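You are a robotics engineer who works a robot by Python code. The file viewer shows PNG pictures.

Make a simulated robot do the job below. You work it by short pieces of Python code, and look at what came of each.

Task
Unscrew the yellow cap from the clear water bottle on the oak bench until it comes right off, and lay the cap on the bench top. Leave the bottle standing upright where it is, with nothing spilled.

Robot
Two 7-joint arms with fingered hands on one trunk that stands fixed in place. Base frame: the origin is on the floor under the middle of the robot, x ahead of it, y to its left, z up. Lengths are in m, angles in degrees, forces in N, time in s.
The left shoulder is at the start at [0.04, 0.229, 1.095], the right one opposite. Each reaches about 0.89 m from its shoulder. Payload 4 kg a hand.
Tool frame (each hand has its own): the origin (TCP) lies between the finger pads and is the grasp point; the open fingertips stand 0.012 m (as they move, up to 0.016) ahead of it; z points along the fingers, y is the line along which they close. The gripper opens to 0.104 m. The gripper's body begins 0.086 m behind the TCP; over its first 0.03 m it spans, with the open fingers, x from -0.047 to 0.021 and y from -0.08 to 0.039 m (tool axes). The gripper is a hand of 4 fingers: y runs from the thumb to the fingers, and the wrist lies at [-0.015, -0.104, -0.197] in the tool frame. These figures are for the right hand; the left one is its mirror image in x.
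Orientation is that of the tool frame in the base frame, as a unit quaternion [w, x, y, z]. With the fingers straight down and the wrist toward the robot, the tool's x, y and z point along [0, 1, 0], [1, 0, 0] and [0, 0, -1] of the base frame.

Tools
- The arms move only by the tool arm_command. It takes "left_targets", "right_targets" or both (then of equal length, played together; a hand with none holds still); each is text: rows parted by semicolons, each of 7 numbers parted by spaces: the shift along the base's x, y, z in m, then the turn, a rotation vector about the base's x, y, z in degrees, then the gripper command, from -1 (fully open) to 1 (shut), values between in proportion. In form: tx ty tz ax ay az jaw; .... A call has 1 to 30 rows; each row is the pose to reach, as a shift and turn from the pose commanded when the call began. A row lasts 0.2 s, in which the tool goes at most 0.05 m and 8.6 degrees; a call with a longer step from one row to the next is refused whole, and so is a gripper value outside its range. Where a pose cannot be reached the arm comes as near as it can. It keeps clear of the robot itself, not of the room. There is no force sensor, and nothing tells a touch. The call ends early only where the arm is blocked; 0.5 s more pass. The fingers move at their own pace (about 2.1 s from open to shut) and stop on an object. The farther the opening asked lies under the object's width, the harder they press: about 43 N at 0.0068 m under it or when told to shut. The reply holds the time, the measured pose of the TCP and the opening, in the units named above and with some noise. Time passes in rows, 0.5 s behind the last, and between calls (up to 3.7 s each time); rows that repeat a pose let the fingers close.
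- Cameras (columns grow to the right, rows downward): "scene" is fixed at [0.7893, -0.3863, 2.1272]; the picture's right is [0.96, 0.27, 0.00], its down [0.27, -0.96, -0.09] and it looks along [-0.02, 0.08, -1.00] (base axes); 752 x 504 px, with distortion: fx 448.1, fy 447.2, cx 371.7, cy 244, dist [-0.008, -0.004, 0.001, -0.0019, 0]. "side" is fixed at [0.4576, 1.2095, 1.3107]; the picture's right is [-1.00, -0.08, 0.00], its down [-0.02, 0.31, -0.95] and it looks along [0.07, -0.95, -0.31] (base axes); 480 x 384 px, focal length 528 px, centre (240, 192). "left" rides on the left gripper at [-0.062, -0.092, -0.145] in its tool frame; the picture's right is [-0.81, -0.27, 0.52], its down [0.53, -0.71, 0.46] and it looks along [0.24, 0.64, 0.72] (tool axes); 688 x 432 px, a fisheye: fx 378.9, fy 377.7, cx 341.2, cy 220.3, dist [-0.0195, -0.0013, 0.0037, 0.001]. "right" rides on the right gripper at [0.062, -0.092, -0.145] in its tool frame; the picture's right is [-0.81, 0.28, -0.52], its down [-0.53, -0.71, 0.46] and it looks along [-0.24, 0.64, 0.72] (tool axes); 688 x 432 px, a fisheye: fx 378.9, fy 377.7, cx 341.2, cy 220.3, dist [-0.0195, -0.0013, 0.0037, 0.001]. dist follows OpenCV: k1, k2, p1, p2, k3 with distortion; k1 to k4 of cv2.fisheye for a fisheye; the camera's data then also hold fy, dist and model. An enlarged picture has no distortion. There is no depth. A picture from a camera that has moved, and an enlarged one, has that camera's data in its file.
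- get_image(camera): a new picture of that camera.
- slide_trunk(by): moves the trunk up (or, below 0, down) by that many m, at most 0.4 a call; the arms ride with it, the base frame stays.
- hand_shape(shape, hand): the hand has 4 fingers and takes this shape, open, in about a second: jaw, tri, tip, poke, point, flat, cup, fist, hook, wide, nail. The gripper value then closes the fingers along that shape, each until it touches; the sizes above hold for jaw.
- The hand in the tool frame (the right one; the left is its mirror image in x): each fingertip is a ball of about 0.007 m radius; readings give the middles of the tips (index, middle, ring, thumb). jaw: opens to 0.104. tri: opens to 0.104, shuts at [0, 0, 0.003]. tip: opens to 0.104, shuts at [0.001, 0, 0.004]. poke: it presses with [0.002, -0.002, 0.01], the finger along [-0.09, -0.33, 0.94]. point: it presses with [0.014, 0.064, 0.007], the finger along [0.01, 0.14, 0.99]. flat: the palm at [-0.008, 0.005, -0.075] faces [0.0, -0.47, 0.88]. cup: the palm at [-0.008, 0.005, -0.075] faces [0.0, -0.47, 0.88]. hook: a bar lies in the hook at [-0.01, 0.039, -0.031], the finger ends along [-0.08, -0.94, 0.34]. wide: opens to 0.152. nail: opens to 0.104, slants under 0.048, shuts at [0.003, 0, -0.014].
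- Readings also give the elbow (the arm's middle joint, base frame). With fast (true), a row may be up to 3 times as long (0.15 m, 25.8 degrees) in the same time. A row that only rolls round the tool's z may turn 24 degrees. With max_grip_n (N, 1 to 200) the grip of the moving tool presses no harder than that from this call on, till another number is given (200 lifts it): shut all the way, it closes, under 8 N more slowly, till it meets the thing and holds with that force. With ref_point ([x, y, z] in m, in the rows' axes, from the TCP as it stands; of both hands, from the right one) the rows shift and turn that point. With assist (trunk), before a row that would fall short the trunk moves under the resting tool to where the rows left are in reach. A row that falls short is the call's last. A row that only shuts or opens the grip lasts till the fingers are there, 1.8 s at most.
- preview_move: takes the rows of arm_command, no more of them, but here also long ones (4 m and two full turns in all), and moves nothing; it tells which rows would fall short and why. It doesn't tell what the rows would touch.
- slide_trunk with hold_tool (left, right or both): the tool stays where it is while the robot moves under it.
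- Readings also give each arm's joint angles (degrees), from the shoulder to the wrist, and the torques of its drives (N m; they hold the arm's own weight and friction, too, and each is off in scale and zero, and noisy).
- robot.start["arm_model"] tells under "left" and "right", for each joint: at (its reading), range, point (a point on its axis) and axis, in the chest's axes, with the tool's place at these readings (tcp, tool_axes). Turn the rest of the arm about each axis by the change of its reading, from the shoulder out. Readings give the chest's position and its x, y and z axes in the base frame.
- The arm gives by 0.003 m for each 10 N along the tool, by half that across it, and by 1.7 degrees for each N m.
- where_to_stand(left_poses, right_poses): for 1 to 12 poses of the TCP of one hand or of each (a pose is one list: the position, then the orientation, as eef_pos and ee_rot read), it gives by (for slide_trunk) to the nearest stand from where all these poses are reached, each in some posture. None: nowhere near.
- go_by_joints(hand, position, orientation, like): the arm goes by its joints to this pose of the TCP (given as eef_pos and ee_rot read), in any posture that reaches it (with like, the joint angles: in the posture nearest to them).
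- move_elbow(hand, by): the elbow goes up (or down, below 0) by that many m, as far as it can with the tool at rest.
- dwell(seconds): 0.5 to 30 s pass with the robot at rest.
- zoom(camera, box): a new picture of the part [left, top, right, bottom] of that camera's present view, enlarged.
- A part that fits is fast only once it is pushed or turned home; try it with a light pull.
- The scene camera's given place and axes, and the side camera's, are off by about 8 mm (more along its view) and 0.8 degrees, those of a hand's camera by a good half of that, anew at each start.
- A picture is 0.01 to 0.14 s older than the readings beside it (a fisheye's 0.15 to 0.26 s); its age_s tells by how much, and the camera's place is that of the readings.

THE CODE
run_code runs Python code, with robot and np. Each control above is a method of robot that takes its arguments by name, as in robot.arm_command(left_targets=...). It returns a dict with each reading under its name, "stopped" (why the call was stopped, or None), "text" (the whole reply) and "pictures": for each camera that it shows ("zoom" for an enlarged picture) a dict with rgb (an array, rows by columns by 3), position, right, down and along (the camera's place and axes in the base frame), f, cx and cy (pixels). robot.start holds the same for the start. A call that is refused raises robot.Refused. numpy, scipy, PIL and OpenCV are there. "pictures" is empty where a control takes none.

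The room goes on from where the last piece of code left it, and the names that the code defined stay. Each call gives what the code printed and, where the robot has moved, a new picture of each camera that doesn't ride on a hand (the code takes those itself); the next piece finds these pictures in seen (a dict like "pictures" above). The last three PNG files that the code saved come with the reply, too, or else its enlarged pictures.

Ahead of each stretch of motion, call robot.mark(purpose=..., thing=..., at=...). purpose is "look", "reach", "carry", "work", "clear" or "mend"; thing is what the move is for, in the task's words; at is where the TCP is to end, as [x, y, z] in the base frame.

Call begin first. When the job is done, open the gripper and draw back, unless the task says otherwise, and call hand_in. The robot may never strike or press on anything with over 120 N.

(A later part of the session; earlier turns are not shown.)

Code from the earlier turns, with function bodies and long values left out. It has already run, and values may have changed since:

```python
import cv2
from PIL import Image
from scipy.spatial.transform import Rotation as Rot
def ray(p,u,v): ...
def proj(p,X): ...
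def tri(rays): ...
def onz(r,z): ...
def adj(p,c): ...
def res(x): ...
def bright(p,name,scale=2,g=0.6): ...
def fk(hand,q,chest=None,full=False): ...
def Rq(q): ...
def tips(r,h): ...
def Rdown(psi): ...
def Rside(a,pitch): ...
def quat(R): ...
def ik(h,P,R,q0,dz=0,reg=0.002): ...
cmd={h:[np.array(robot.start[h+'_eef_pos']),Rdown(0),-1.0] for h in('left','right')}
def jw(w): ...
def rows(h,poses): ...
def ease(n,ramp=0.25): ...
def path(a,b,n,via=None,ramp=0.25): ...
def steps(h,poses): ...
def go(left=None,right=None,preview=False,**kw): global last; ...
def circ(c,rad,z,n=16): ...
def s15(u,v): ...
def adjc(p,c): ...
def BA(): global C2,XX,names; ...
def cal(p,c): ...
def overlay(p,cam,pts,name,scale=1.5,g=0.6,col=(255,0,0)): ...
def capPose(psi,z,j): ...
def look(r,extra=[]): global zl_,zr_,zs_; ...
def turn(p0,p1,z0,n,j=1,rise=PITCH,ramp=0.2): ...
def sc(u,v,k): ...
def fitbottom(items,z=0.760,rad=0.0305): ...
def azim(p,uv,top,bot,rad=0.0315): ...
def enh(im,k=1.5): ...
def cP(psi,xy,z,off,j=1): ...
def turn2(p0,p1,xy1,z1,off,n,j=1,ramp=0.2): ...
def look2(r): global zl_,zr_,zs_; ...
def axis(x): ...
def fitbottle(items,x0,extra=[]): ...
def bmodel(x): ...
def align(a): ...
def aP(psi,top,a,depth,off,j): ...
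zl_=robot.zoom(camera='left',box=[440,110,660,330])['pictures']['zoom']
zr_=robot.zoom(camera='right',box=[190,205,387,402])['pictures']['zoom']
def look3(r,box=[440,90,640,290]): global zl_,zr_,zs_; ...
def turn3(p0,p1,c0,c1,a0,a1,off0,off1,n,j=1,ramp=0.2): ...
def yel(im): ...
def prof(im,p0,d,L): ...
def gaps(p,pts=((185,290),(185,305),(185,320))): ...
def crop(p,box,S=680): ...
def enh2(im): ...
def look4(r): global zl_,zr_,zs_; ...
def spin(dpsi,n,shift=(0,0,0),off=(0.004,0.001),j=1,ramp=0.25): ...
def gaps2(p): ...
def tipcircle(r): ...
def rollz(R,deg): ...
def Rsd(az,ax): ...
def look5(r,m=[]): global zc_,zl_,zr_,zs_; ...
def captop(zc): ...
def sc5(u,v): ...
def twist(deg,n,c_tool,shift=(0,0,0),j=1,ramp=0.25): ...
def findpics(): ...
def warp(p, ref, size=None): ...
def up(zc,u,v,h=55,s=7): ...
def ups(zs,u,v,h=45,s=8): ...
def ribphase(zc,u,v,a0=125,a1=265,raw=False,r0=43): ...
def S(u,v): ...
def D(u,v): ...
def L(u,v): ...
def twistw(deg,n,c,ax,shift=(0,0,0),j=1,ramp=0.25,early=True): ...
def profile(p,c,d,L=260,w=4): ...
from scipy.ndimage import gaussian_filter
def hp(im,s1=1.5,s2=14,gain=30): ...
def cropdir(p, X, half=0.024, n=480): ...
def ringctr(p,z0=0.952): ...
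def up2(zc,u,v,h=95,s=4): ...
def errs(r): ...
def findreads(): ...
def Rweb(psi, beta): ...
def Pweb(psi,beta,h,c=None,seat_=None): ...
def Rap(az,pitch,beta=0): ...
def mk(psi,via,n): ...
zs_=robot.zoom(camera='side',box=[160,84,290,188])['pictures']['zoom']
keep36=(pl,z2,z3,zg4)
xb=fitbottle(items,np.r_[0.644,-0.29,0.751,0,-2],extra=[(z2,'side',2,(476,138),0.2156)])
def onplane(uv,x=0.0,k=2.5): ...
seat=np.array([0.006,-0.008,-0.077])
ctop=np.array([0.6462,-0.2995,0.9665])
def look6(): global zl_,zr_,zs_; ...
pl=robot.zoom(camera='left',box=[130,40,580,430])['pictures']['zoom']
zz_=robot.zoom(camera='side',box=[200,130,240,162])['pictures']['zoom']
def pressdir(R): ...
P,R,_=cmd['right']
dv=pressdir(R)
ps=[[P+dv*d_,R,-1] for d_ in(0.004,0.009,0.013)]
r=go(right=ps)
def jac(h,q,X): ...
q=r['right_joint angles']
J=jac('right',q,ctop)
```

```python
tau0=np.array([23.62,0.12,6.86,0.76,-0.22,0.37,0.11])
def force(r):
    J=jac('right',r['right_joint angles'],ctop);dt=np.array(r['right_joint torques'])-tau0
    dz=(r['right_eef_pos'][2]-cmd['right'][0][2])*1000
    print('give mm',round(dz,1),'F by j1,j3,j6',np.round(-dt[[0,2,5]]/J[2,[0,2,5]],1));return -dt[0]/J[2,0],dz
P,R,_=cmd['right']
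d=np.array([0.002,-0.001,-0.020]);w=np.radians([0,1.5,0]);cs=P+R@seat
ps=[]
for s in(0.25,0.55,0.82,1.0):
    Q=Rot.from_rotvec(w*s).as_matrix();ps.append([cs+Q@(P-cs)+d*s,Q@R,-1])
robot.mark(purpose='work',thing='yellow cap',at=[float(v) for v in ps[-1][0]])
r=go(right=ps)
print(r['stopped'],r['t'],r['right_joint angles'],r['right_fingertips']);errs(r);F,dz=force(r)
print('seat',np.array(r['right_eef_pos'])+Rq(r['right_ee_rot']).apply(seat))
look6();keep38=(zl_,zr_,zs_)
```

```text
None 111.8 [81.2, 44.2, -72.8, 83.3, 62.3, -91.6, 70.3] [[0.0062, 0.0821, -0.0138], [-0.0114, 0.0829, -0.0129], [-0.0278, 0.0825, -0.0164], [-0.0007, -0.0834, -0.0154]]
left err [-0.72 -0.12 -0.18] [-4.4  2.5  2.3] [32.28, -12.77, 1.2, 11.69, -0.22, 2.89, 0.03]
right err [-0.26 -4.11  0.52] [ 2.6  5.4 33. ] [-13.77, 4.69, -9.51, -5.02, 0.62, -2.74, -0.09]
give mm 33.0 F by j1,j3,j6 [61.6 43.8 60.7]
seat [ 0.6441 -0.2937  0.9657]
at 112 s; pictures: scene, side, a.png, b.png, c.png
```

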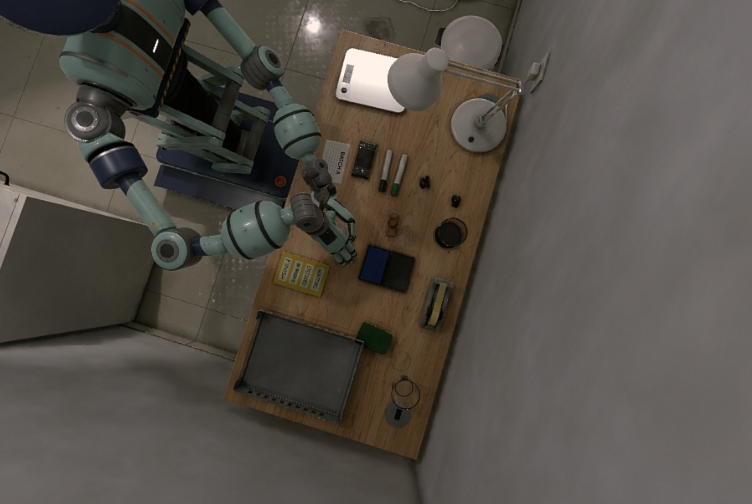

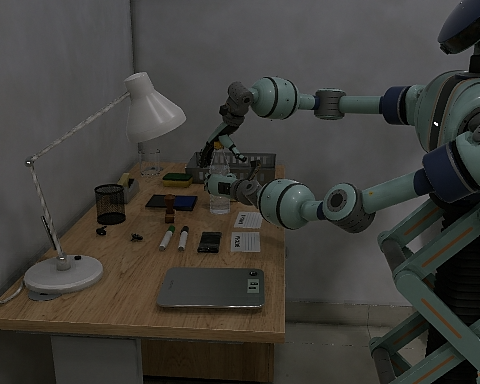

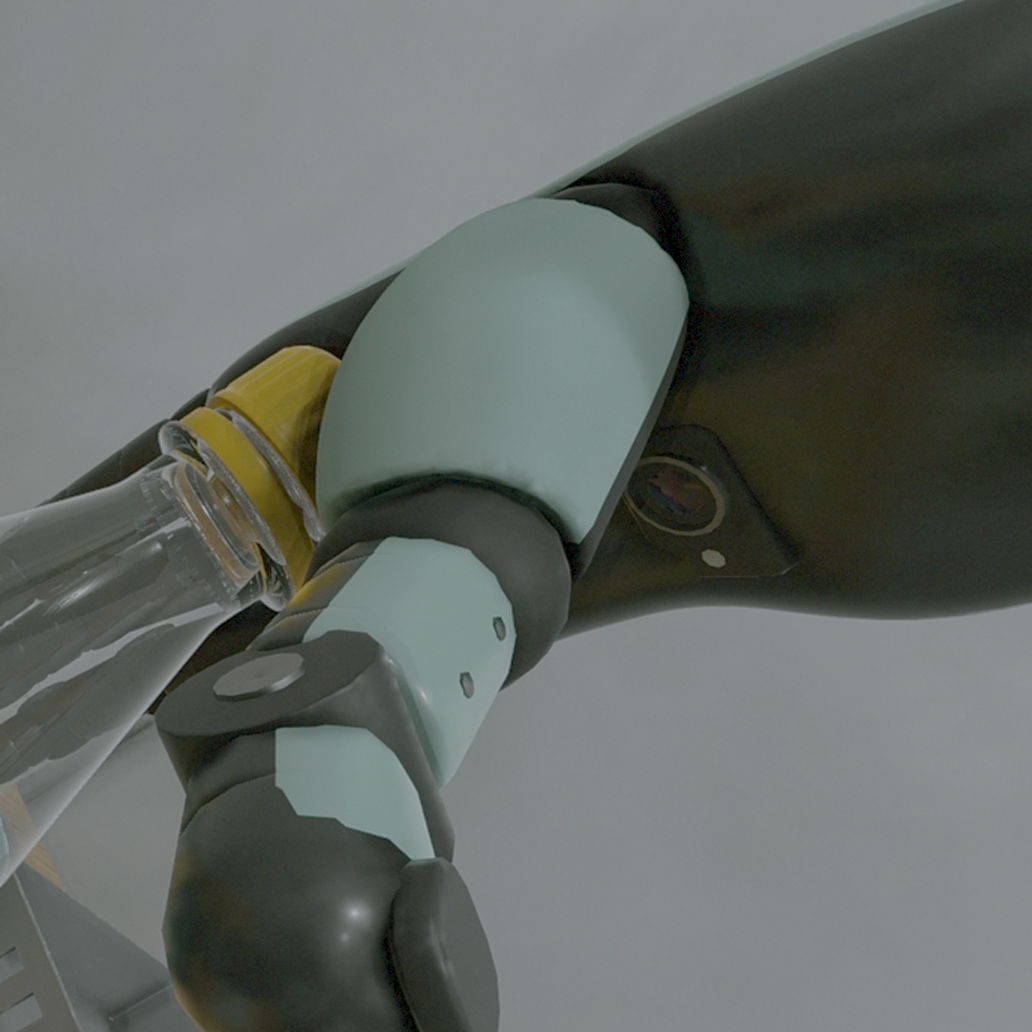

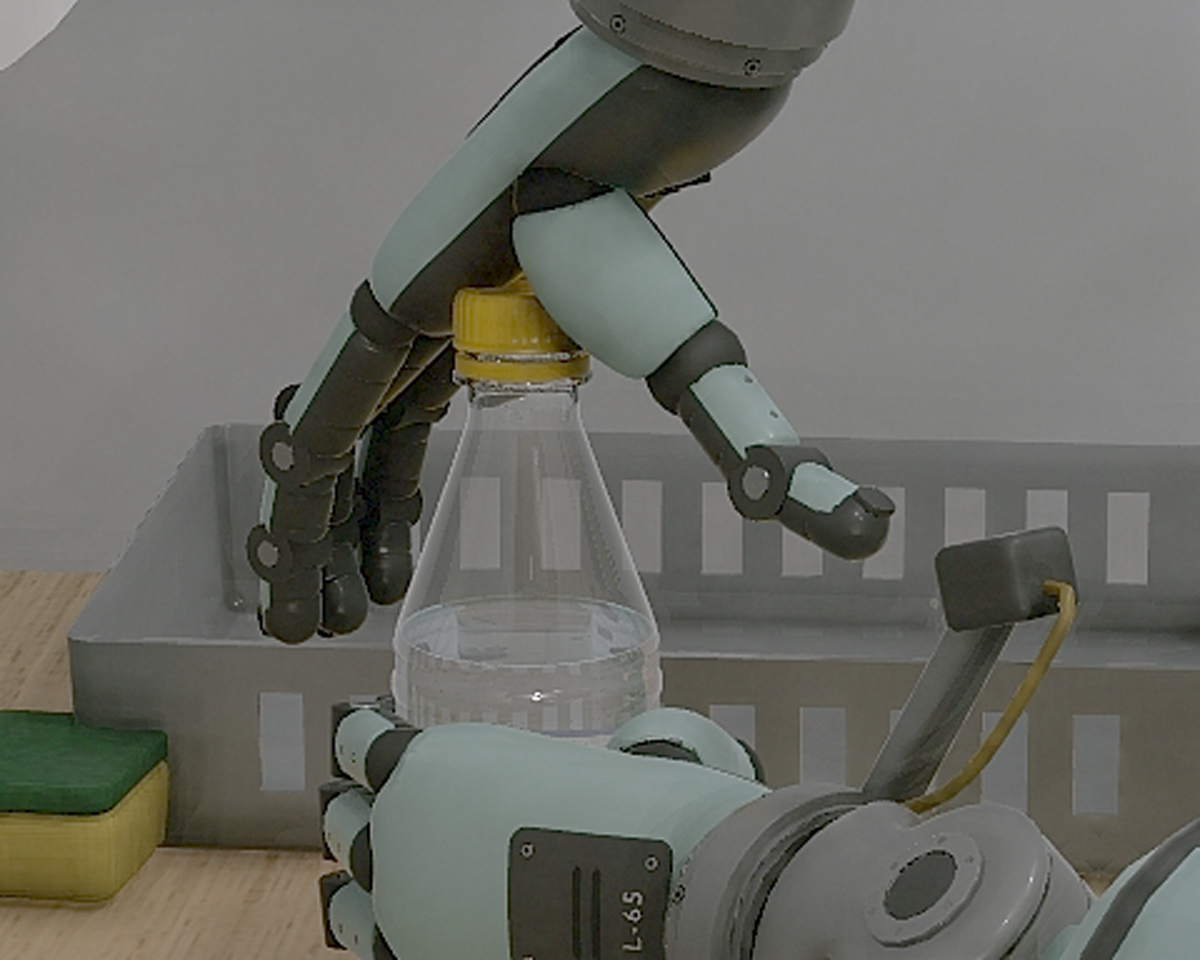

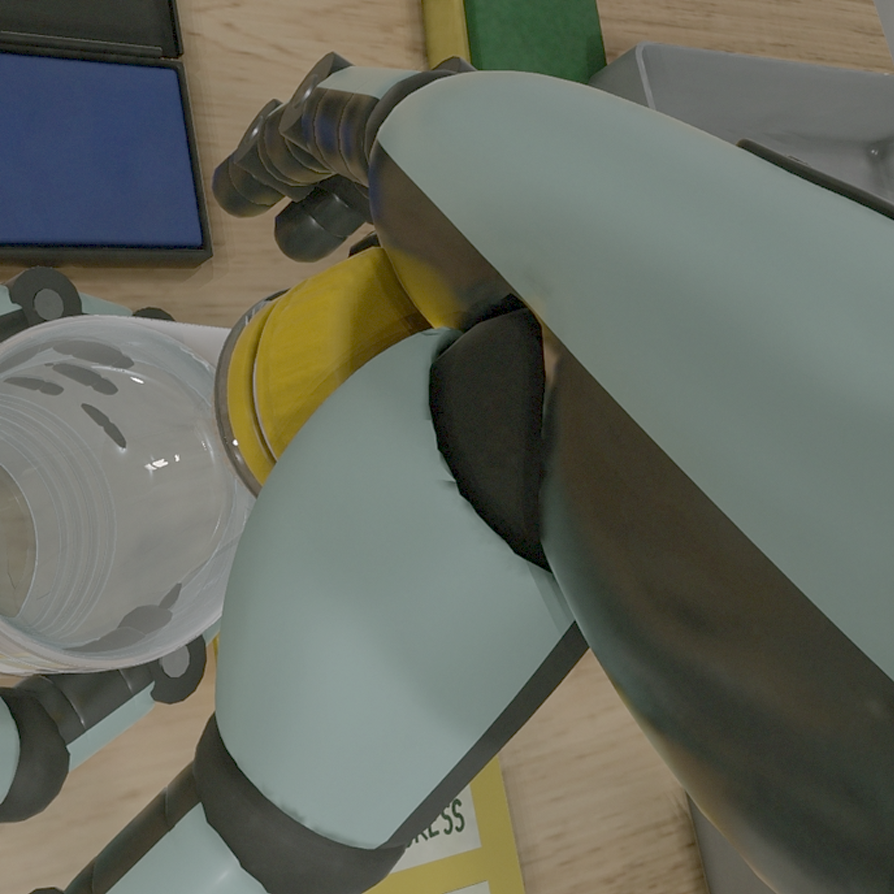

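```python
P,R,_=cmd['right']
ps=twistw(30,5,P+R@seat,np.array([0,0,1.]),j=-1,ramp=0.2)
robot.mark(purpose='work',thing='yellow cap',at=[float(v) for v in ps[-1][0]])
r=go(right=ps)
print(r['stopped'],r['t'],r['right_joint angles'],r['right_fingertips']);errs(r);F,dz=force(r)
print('seat',np.array(r['right_eef_pos'])+Rq(r['right_ee_rot']).apply(seat))
look6();keep39=(zl_,zr_,zs_)
```

```text
None 113.5 [80.8, 46.9, -72.3, 82.6, 67.9, -82.4, 39.5] [[0.0062, 0.0821, -0.0138], [-0.0114, 0.0829, -0.0129], [-0.0278, 0.0825, -0.0164], [-0.001, -0.0848, -0.015]]
left err [-0.89 -0.11  0.56] [-2.5  4.9  2.4] [31.65, -12.55, 2.04, 11.51, -0.31, 3.4, -0.12]
right err [ 0.36 -4.47 -0.69] [ 2.6  6.2 33. ] [-13.55, 4.13, -10.15, -4.3, 0.09, -4.01, -0.6]
give mm 33.0 F by j1,j3,j6 [61.2 42.9 62.3]
seat [ 0.6437 -0.2941  0.9658]
at 113 s; pictures: scene, side, a.png, b.png, c.png
```

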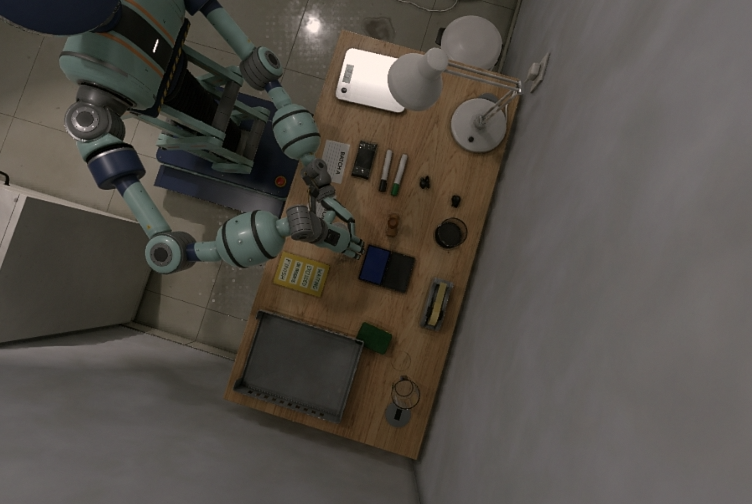

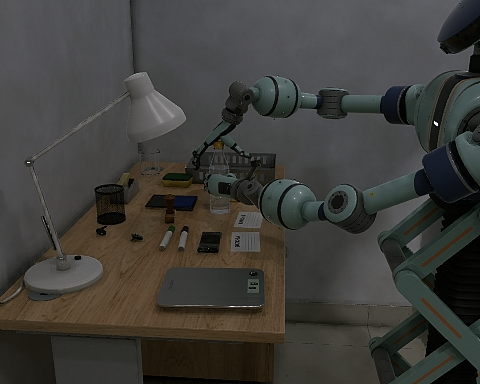

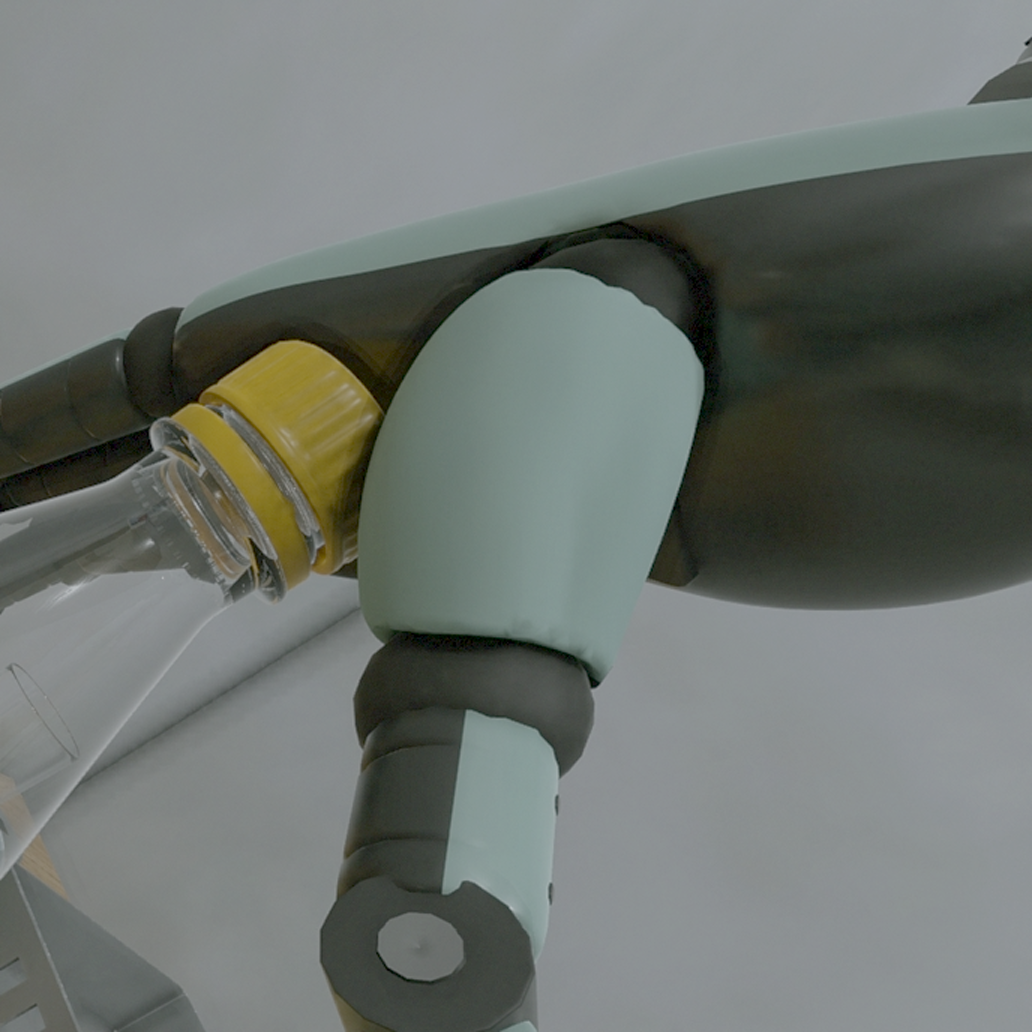

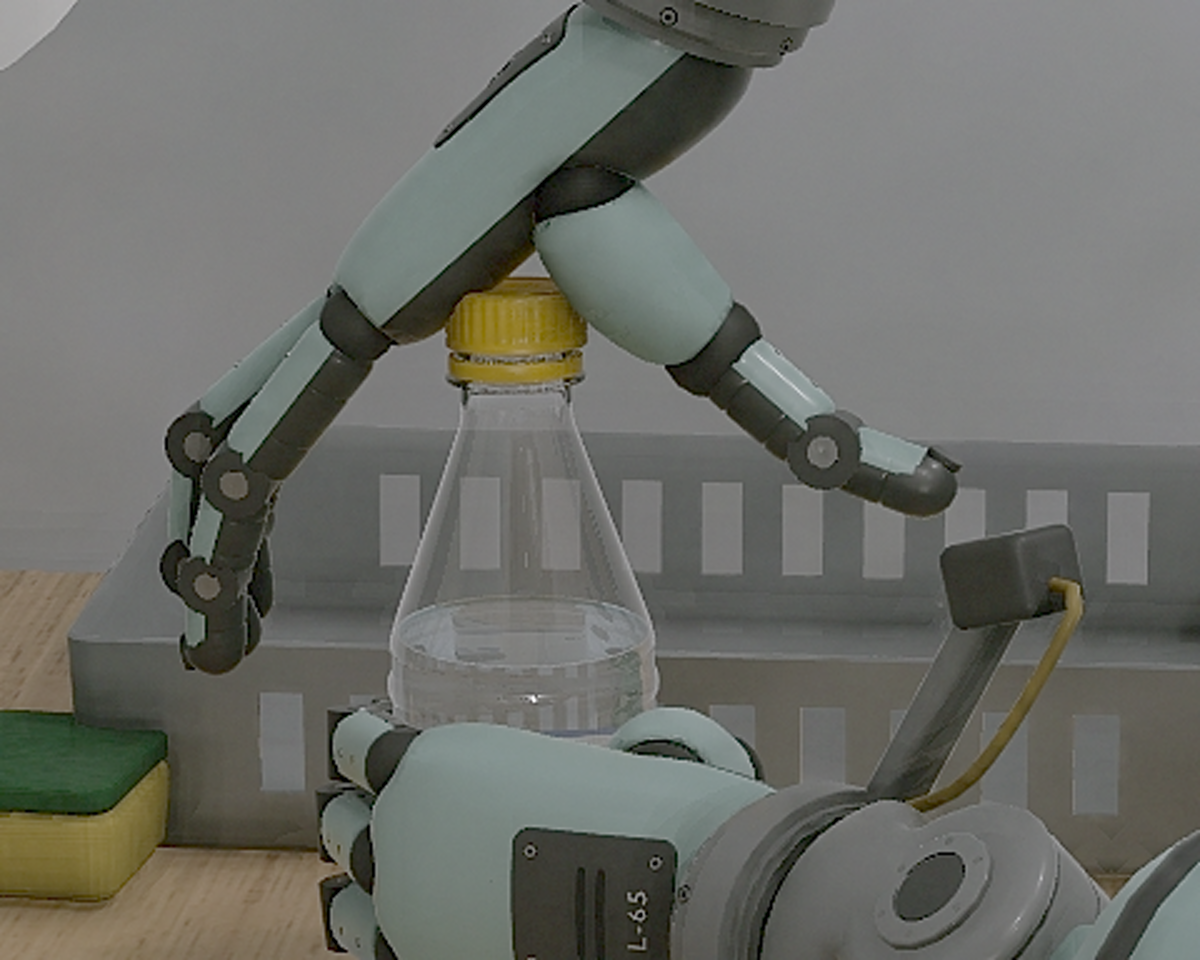

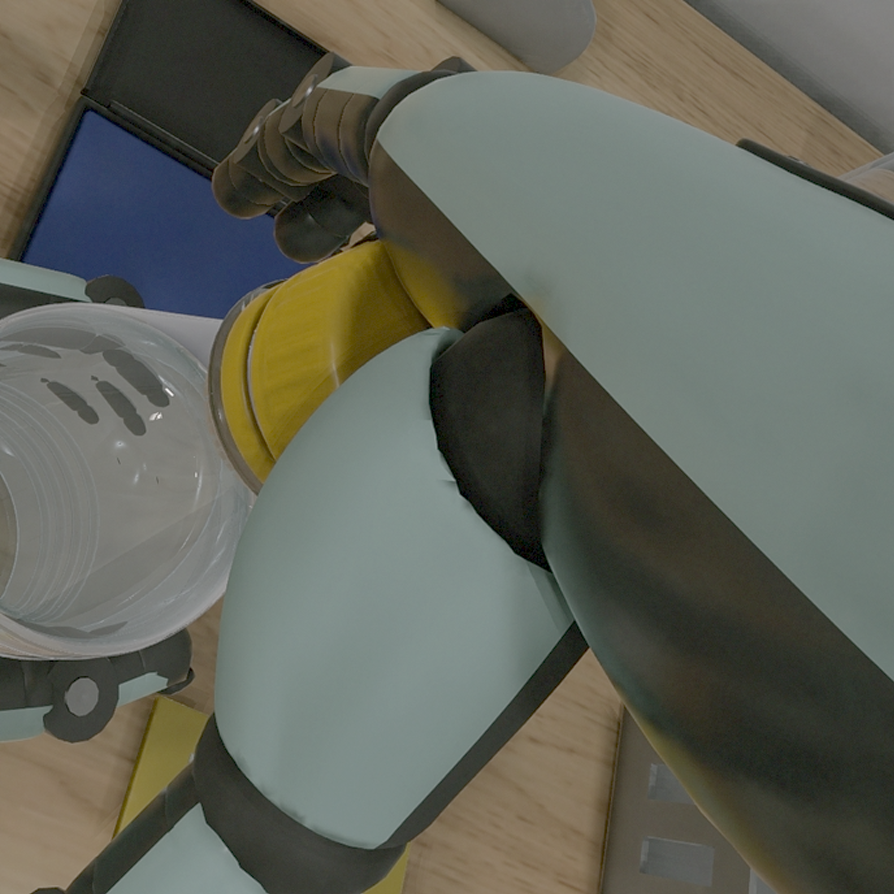

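```python
zg5=robot.zoom(camera='left',box=[430,110,520,200])['pictures']['zoom']
def ringctr2(p):
    im=p['rgb'].astype(np.float32);m=((im[...,0]-im[...,2])/(im[...,0]+im[...,2]+1)>0.7)&(im[...,0]>70)
    v,u=np.nonzero(m);o,d=ray(p,np.median(u),np.median(v))
    return o+d*0.14
lst=[keep36[3],keep38[0],keep39[0],zg5]
ims=[cropdir(p,ringctr2(p),n=900,half=0.022) for p in lst]
A=np.concatenate([np.concatenate(ims[:2],1),np.concatenate(ims[2:],1)],0)
Image.fromarray((255*(A/255.)**0.6).astype(np.uint8)).save('h21.png')
```

```text
at 113 s; pictures: h21.png
```

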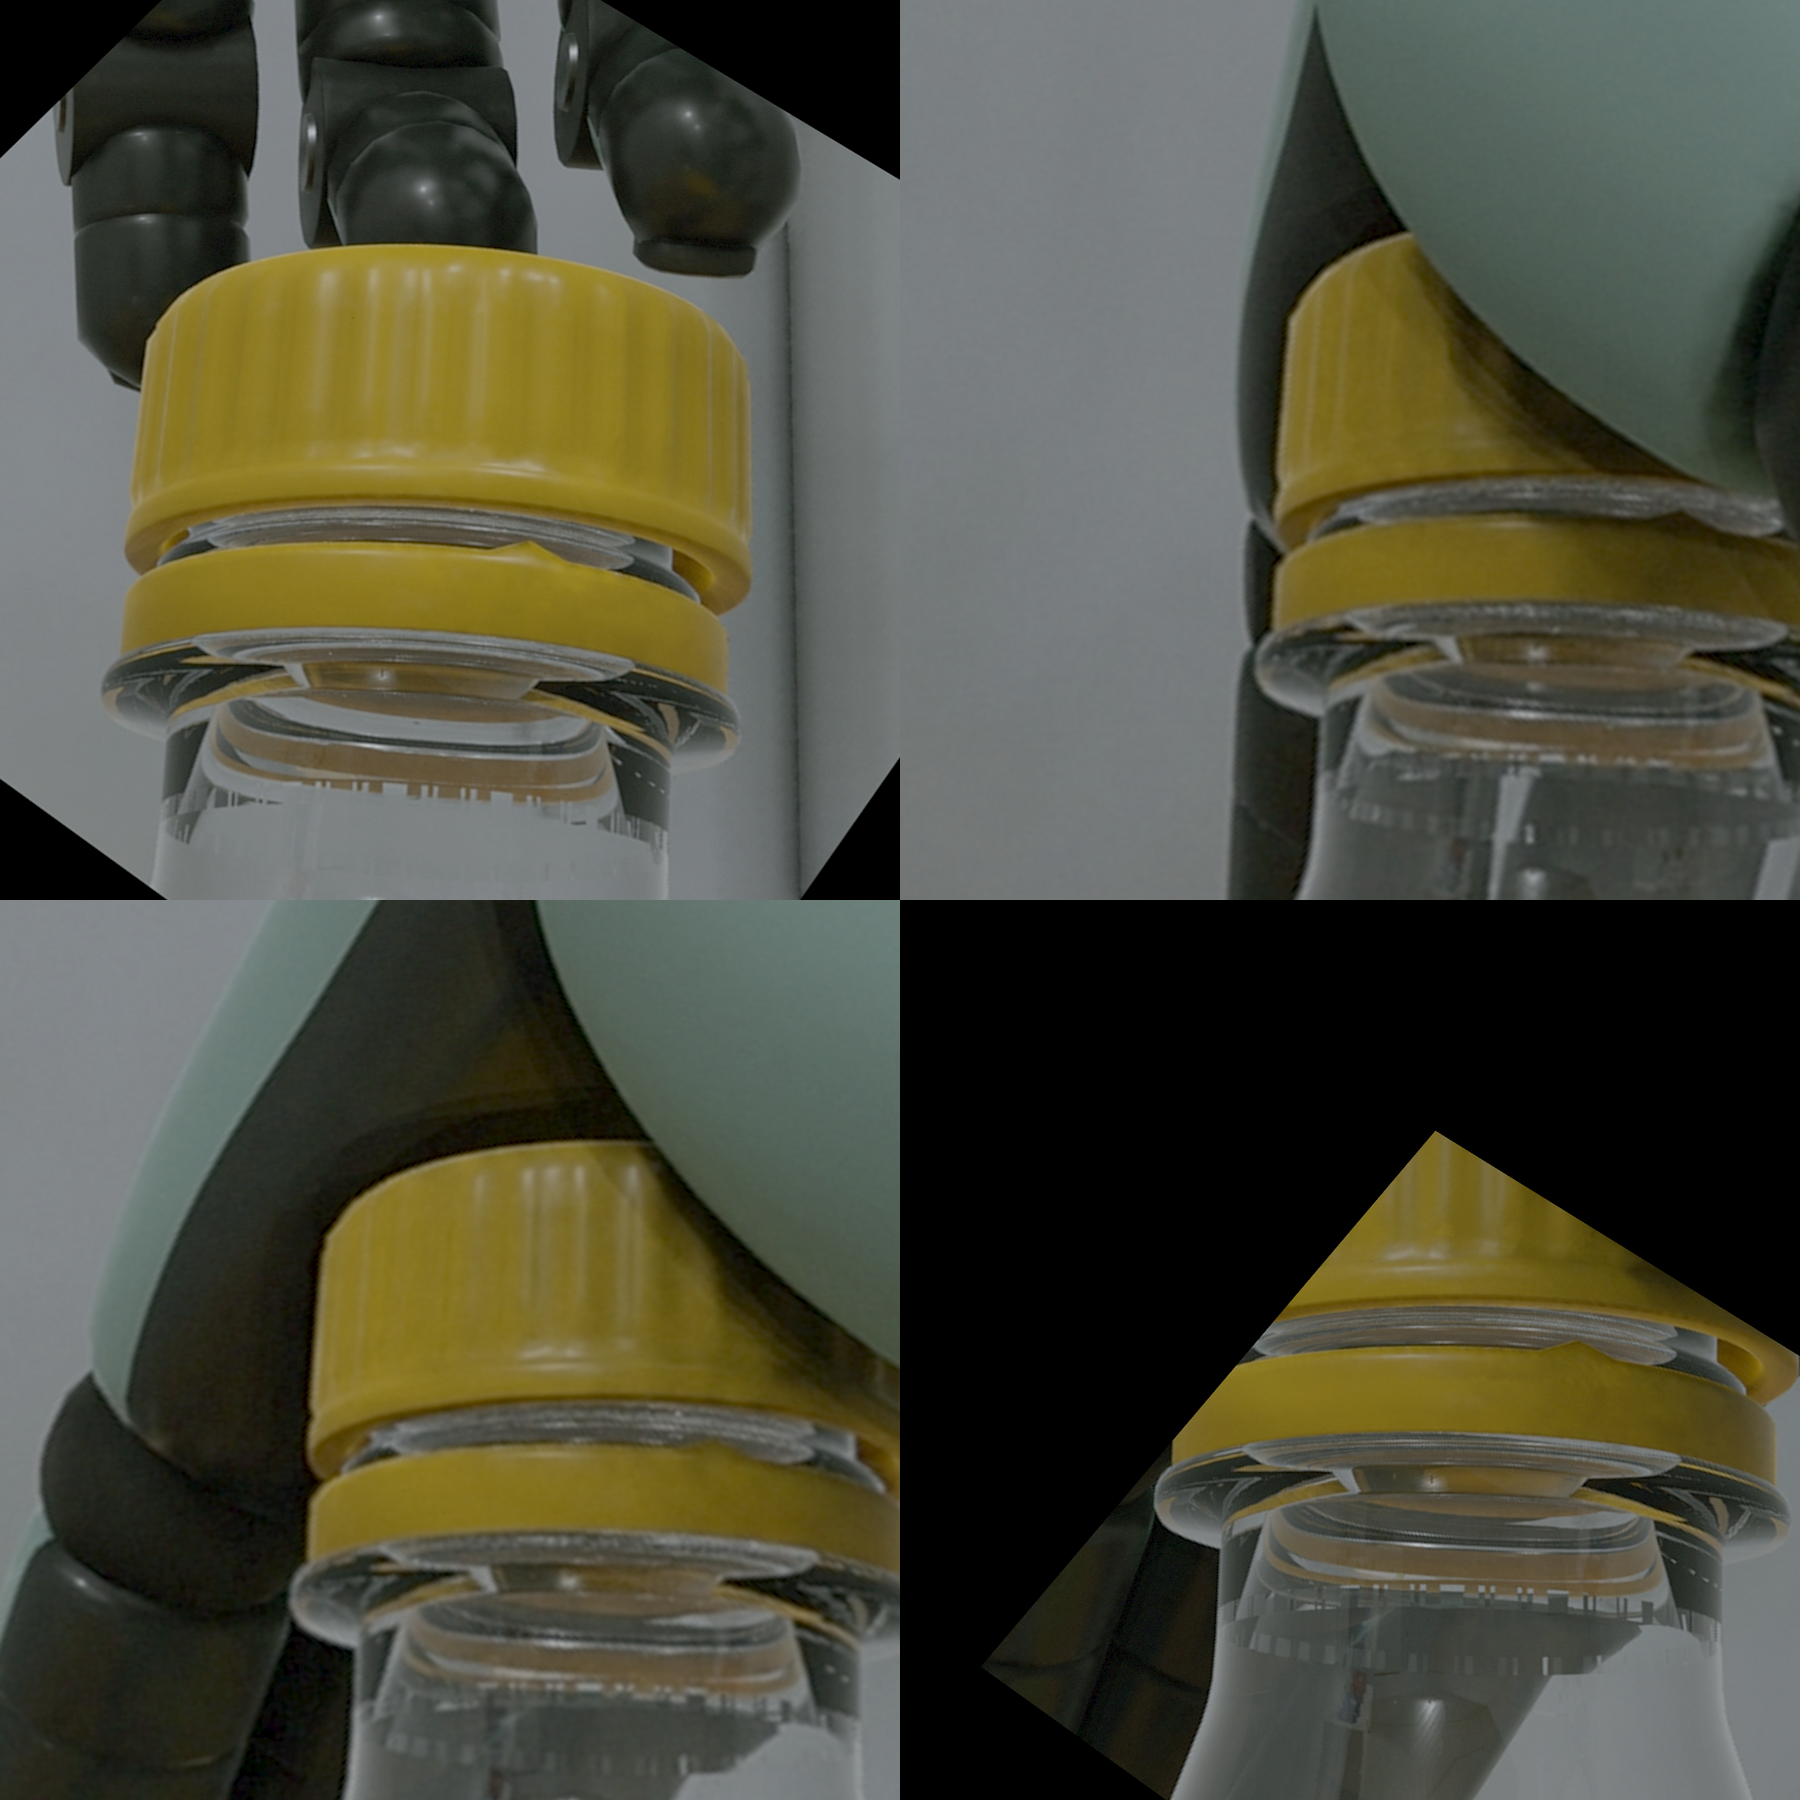

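```python
zg6=robot.zoom(camera='left',box=[450,70,570,190])['pictures']['zoom']
def yellow(p,th=0.55):
    im=p['rgb'].astype(np.float32);return ((im[...,0]-im[...,2])/(im[...,0]+im[...,2]+1)>th)&(im[...,0]>35)
ims=[]
for p in(keep36[3],zg6):
    ims.append((255*(p['rgb']/255.)**0.6).astype(np.uint8))
Image.fromarray(cv2.resize(np.concatenate(ims,1),None,fx=1.5,fy=1.5,interpolation=cv2.INTER_CUBIC)).save('h22.png')
ss=[robot.zoom(camera='side',box=[200,130,240,162])['pictures']['zoom'] for i in range(3)]
av=np.mean([p['rgb'].astype(np.float32) for p in ss],0)
A=np.concatenate([zz_['rgb'][110:240,150:320],av[110:240,150:320]],1)
Image.fromarray(cv2.resize((255*(A/255.)**0.6).astype(np.uint8),None,fx=6,fy=6,interpolation=cv2.INTER_CUBIC)).save('h23.png')
```

```text
at 113 s; pictures: none, as the robot has not moved
```

View /workdir/runs/start0/h22.png

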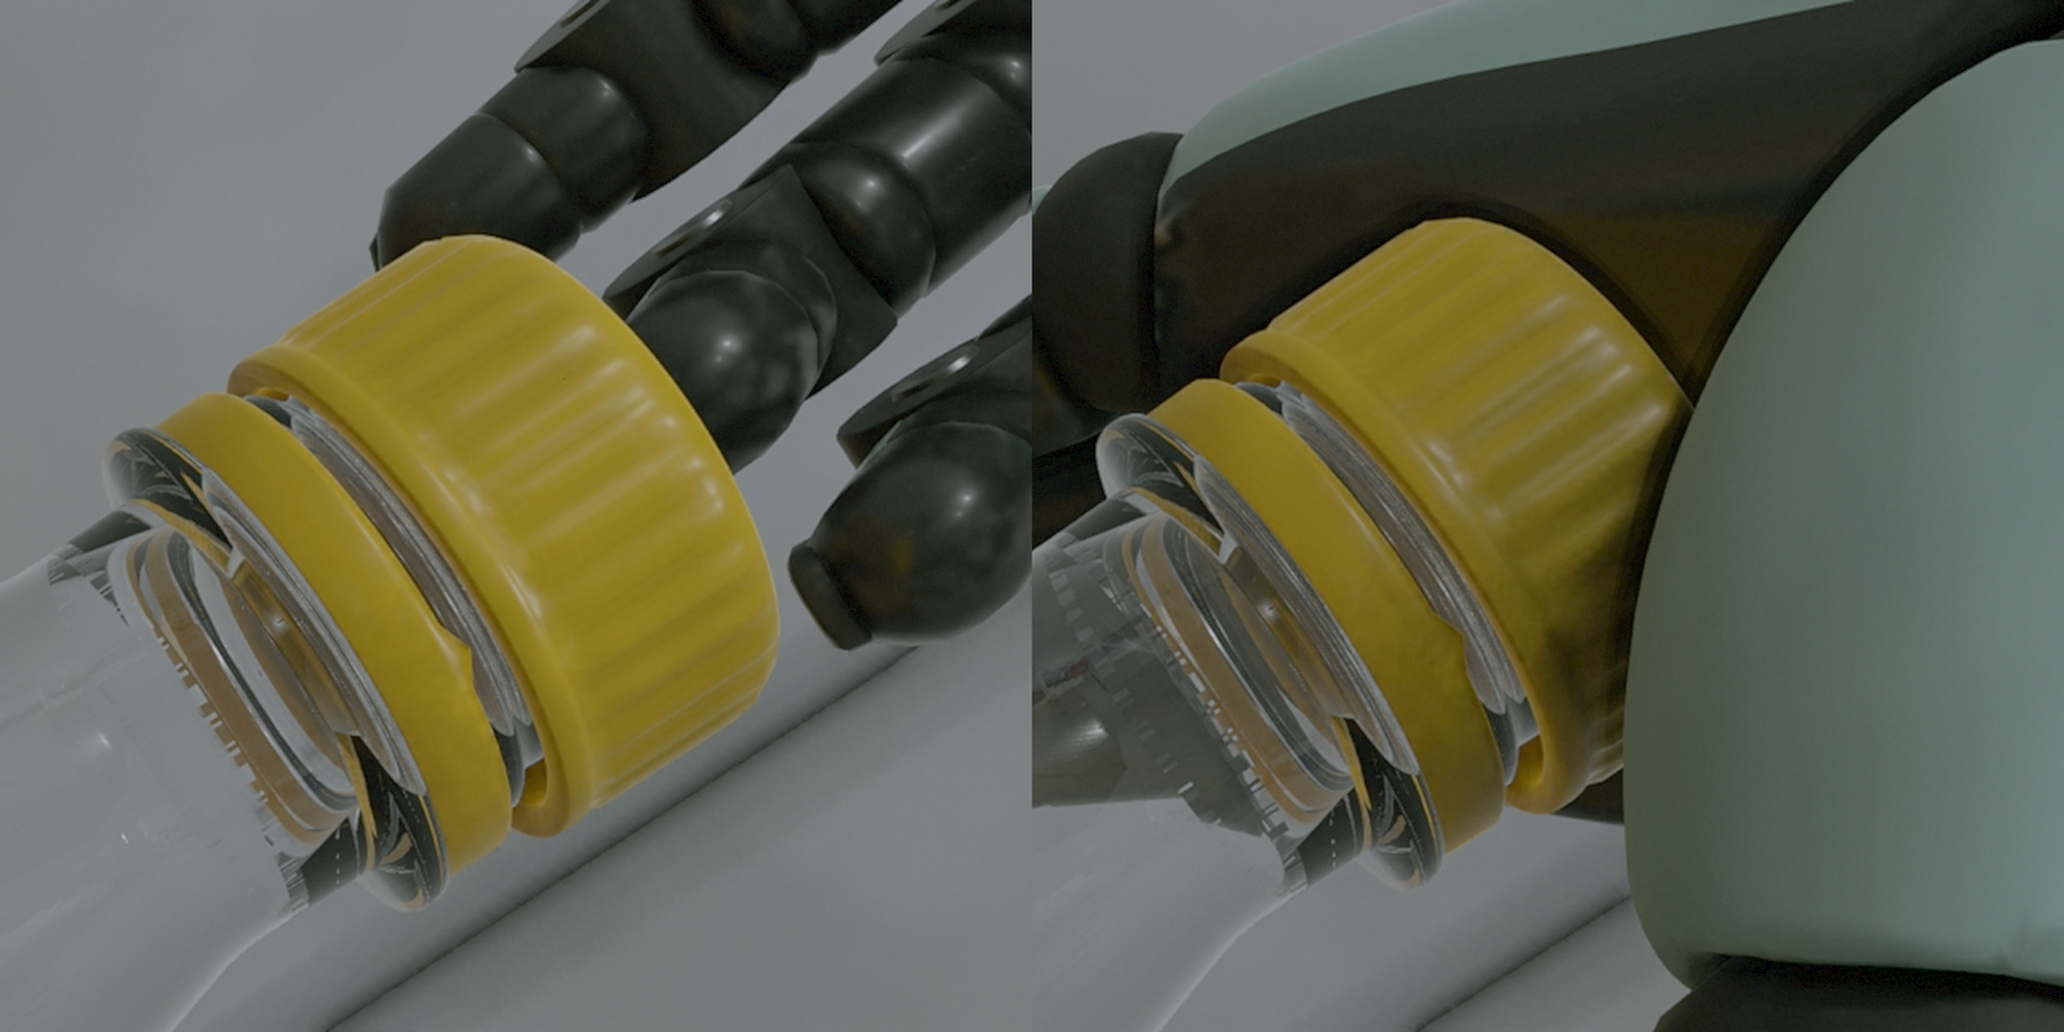

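View /workdir/runs/start0/h23.png

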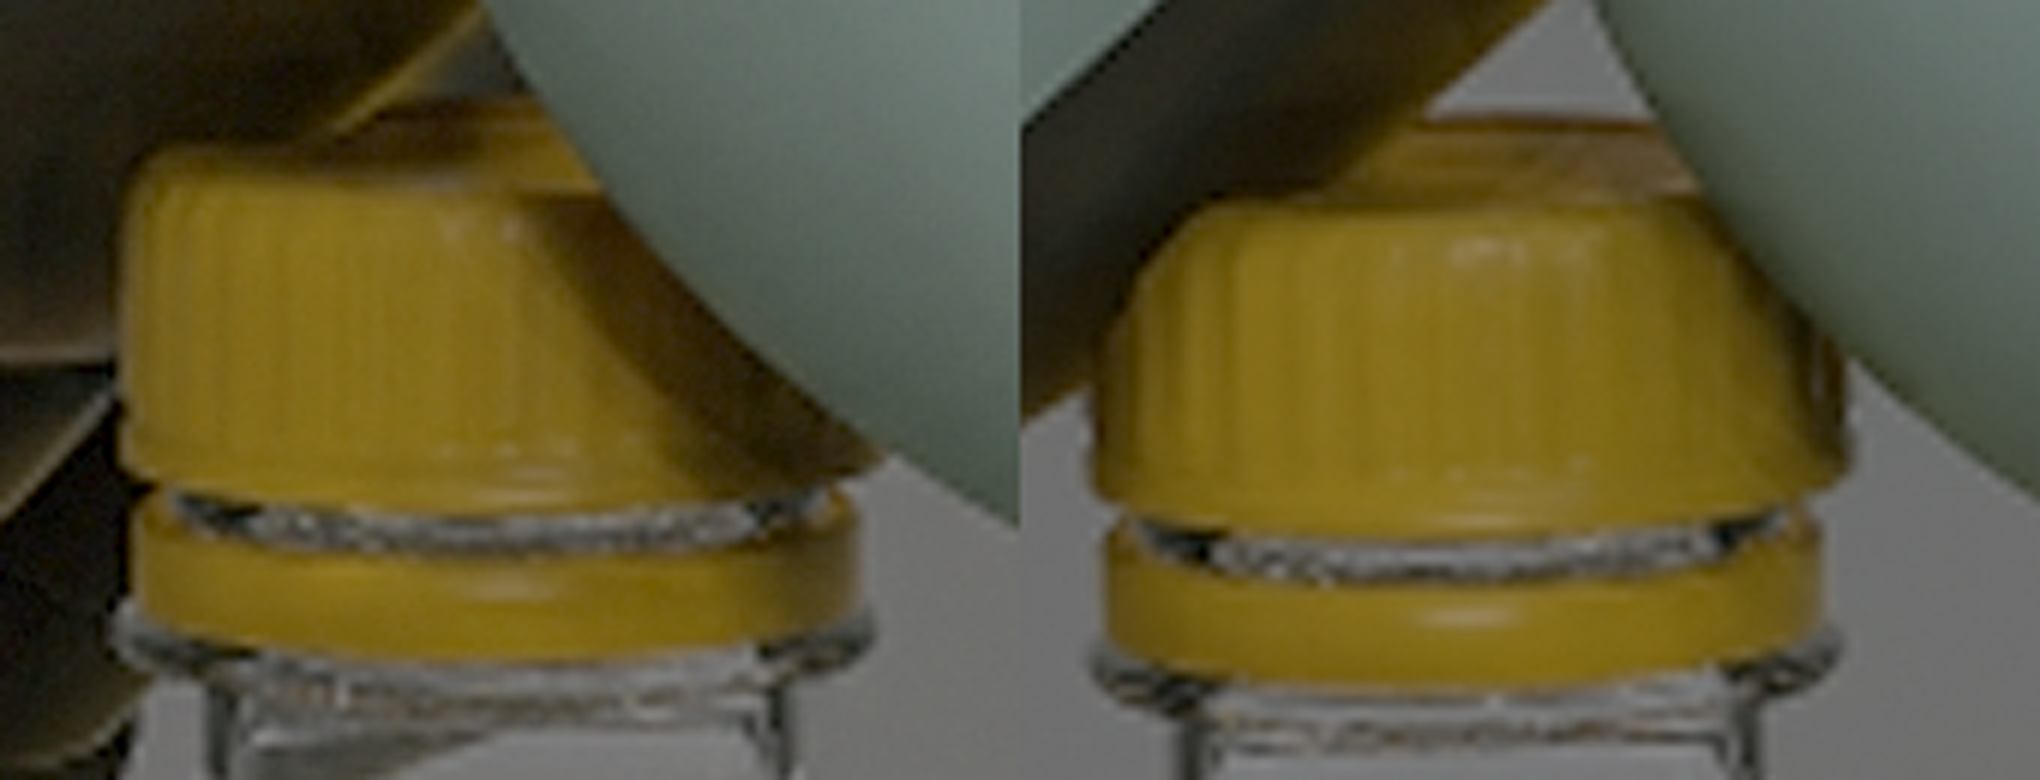

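```python
def gray(p): 
    g=p['rgb'].astype(np.float32);return np.log(g[...,0]+g[...,1]+10)
def yel(p):
    g=p['rgb'].astype(np.float32);return (g[...,0]-g[...,2])/(g[...,0]+g[...,2]+5)
I1,I2=yel(keep36[3]),yel(zg6)
mask=np.zeros((688,688),np.uint8)
cv2.fillPoly(mask,[(np.array([(140,440),(215,385),(330,450),(450,620),(520,760),(520,850),(440,890),(330,620)])/1.5+[-28,-10]).astype(np.int32)],255)
M=np.array([[1,0,-28],[0,1,-10]],np.float32)
cc_,M=cv2.findTransformECC(I1,I2,M,cv2.MOTION_AFFINE,(cv2.TERM_CRITERIA_COUNT+cv2.TERM_CRITERIA_EPS,200,1e-6),mask,3)
print(cc_,M)
W2=cv2.warpAffine(zg6['rgb'],M,(688,688),flags=cv2.INTER_CUBIC+cv2.WARP_INVERSE_MAP)
def hpf(im):
    g=np.log(im[...,:2].astype(np.float32).sum(2)+10);return np.clip(128+2500*(gaussian_filter(g,1.5)-gaussian_filter(g,9)),0,255).astype(np.uint8)
H1,H2=hpf(keep36[3]['rgb']),hpf(W2)
A=np.concatenate([np.stack([H1]*3,2),np.stack([H2]*3,2),np.stack([H1,H2,H2],2)],1)[120:620]
A=np.concatenate([A[:,100:560],A[:,788:1248],A[:,1476:1936]],1)
Image.fromarray(cv2.resize(A,None,fx=1.5,fy=1.5,interpolation=cv2.INTER_CUBIC)).save('h24.png')
```

```text
0.9784999019521601 [[  0.9815   0.0284 -35.6177]
 [ -0.0244   0.999   -6.7257]]
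at 113 s; pictures: none, as the robot has not moved
```

View /workdir/runs/start0/h24.png

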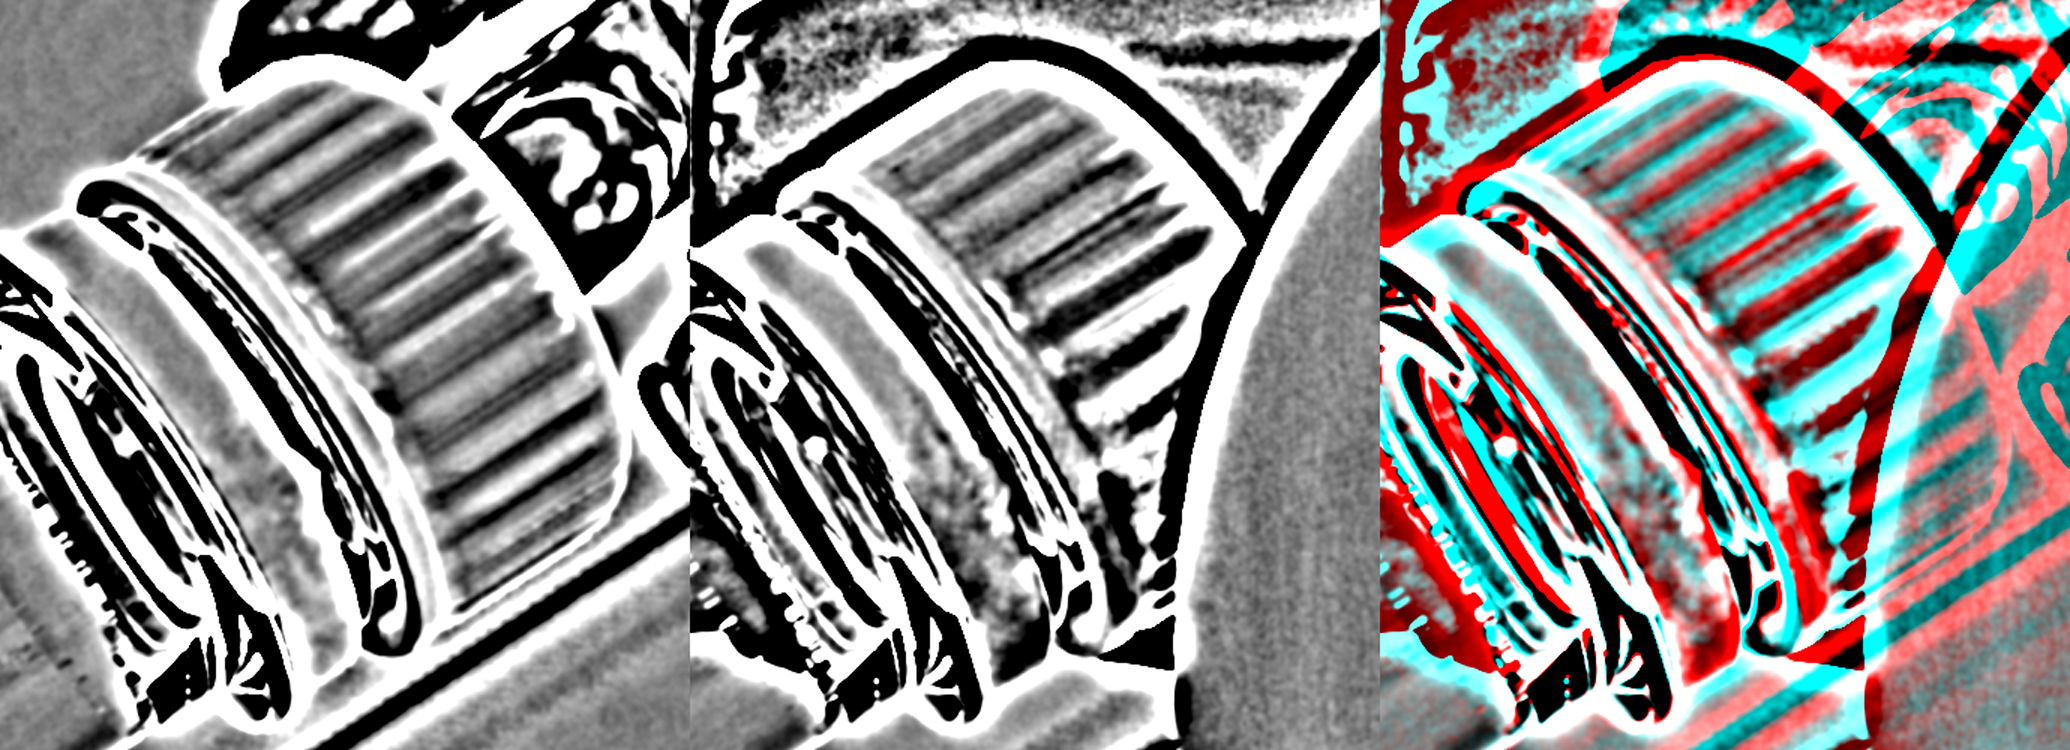

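```python
P,R,_=cmd['right']
ps=twistw(42,7,P+R@seat,np.array([0,0,1.]),j=-1,ramp=0.2)
Pa,Ra=np.array(r['right_eef_pos']),Rq(r['right_ee_rot']).as_matrix();ca=Pa+Ra@seat
for d_ in(0,20,42):
    Q=Rot.from_euler('z',d_,degrees=True).as_matrix()
    print(d_,[np.round(ca+Q@(Pa+Ra@np.array(t_)-ca),3).tolist() for t_ in r['right_fingertips']])
robot.mark(purpose='work',thing='yellow cap',at=[float(v) for v in ps[-1][0]])
r=go(right=ps)
print(r['stopped'],r['t'],r['right_joint angles'],r['right_fingertips']);errs(r);F,dz=force(r)
print('seat',np.array(r['right_eef_pos'])+Rq(r['right_ee_rot']).apply(seat))
look6();keep40=(zl_,zr_,zs_)
zg7=robot.zoom(camera='left',box=[450,70,570,190])['pictures']['zoom']
def compare(p1,p2,name,M0=None):
    I1,I2=yel(p1),yel(p2)
    def c(I): 
        v,u=np.nonzero(I>0.7);return np.array([u.min(),v[u<u.min()+6].mean()])
    sh_=c(I2)-c(I1)
    base=np.array([(140,440),(215,385),(330,450),(450,620),(520,760),(520,850),(440,890),(330,620)])/1.5
    mask=np.zeros((688,688),np.uint8);cv2.fillPoly(mask,[(base-c(yel(keep36[3]))+c(I2)).astype(np.int32)],255)
    M=np.array([[1,0,sh_[0]],[0,1,sh_[1]]],np.float32)
    cc_,M=cv2.findTransformECC(I1,I2,M,cv2.MOTION_AFFINE,(cv2.TERM_CRITERIA_COUNT+cv2.TERM_CRITERIA_EPS,200,1e-6),mask,3);print(cc_,M)
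    W2=cv2.warpAffine(p2['rgb'],M,(688,688),flags=cv2.INTER_CUBIC+cv2.WARP_INVERSE_MAP)
    H1,H2=hpf(p1['rgb']),hpf(W2);g_=lambda im:(255*(im/255.)**0.6).astype(np.uint8)
    A=np.concatenate([x[110:620,60:560] for x in(g_(p1['rgb']),g_(W2),np.stack([H1,H2,H2],2))],1)
    Image.fromarray(cv2.resize(A,None,fx=1.4,fy=1.4,interpolation=cv2.INTER_CUBIC)).save(name)
try: compare(keep36[3],zg7,'c.png')
except Exception as e: print(e);bright(zg7,'c.png',1.5)
```

```text
0 [[0.714, -0.301, 0.882], [0.713, -0.319, 0.881], [0.712, -0.335, 0.884], [0.553, -0.292, 0.925]]
20 [[0.712, -0.277, 0.882], [0.717, -0.293, 0.881], [0.722, -0.309, 0.884], [0.558, -0.323, 0.925]]
42 [[0.701, -0.252, 0.882], [0.712, -0.266, 0.881], [0.722, -0.279, 0.884], [0.575, -0.353, 0.925]]
None 115.1 [80.4, 45.2, -69.8, 73.0, 82.1, -78.1, -11.7] [[0.0062, 0.0821, -0.0138], [-0.0114, 0.0829, -0.0129], [-0.0278, 0.0825, -0.0164], [-0.0004, -0.0853, -0.017]]
left err [-1.12 -0.    0.46] [-2.   4.7  2.7] [32.15, -14.57, 1.54, 11.79, -0.42, 3.24, -0.22]
right err [ 1.84 -4.04 -0.11] [ 2.8  8.9 33.8] [-14.97, 4.18, -11.21, -5.36, -1.81, -4.62, -0.44]
give mm 33.8 F by j1,j3,j6 [63.6 47.3 73.6]
seat [ 0.6444 -0.2931  0.9663]
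0.9793820589078132 [[  0.9683   0.0446 -43.4779]
 [ -0.0525   1.0275 -17.2054]]
at 115 s; pictures: scene, side, a.png, b.png
```

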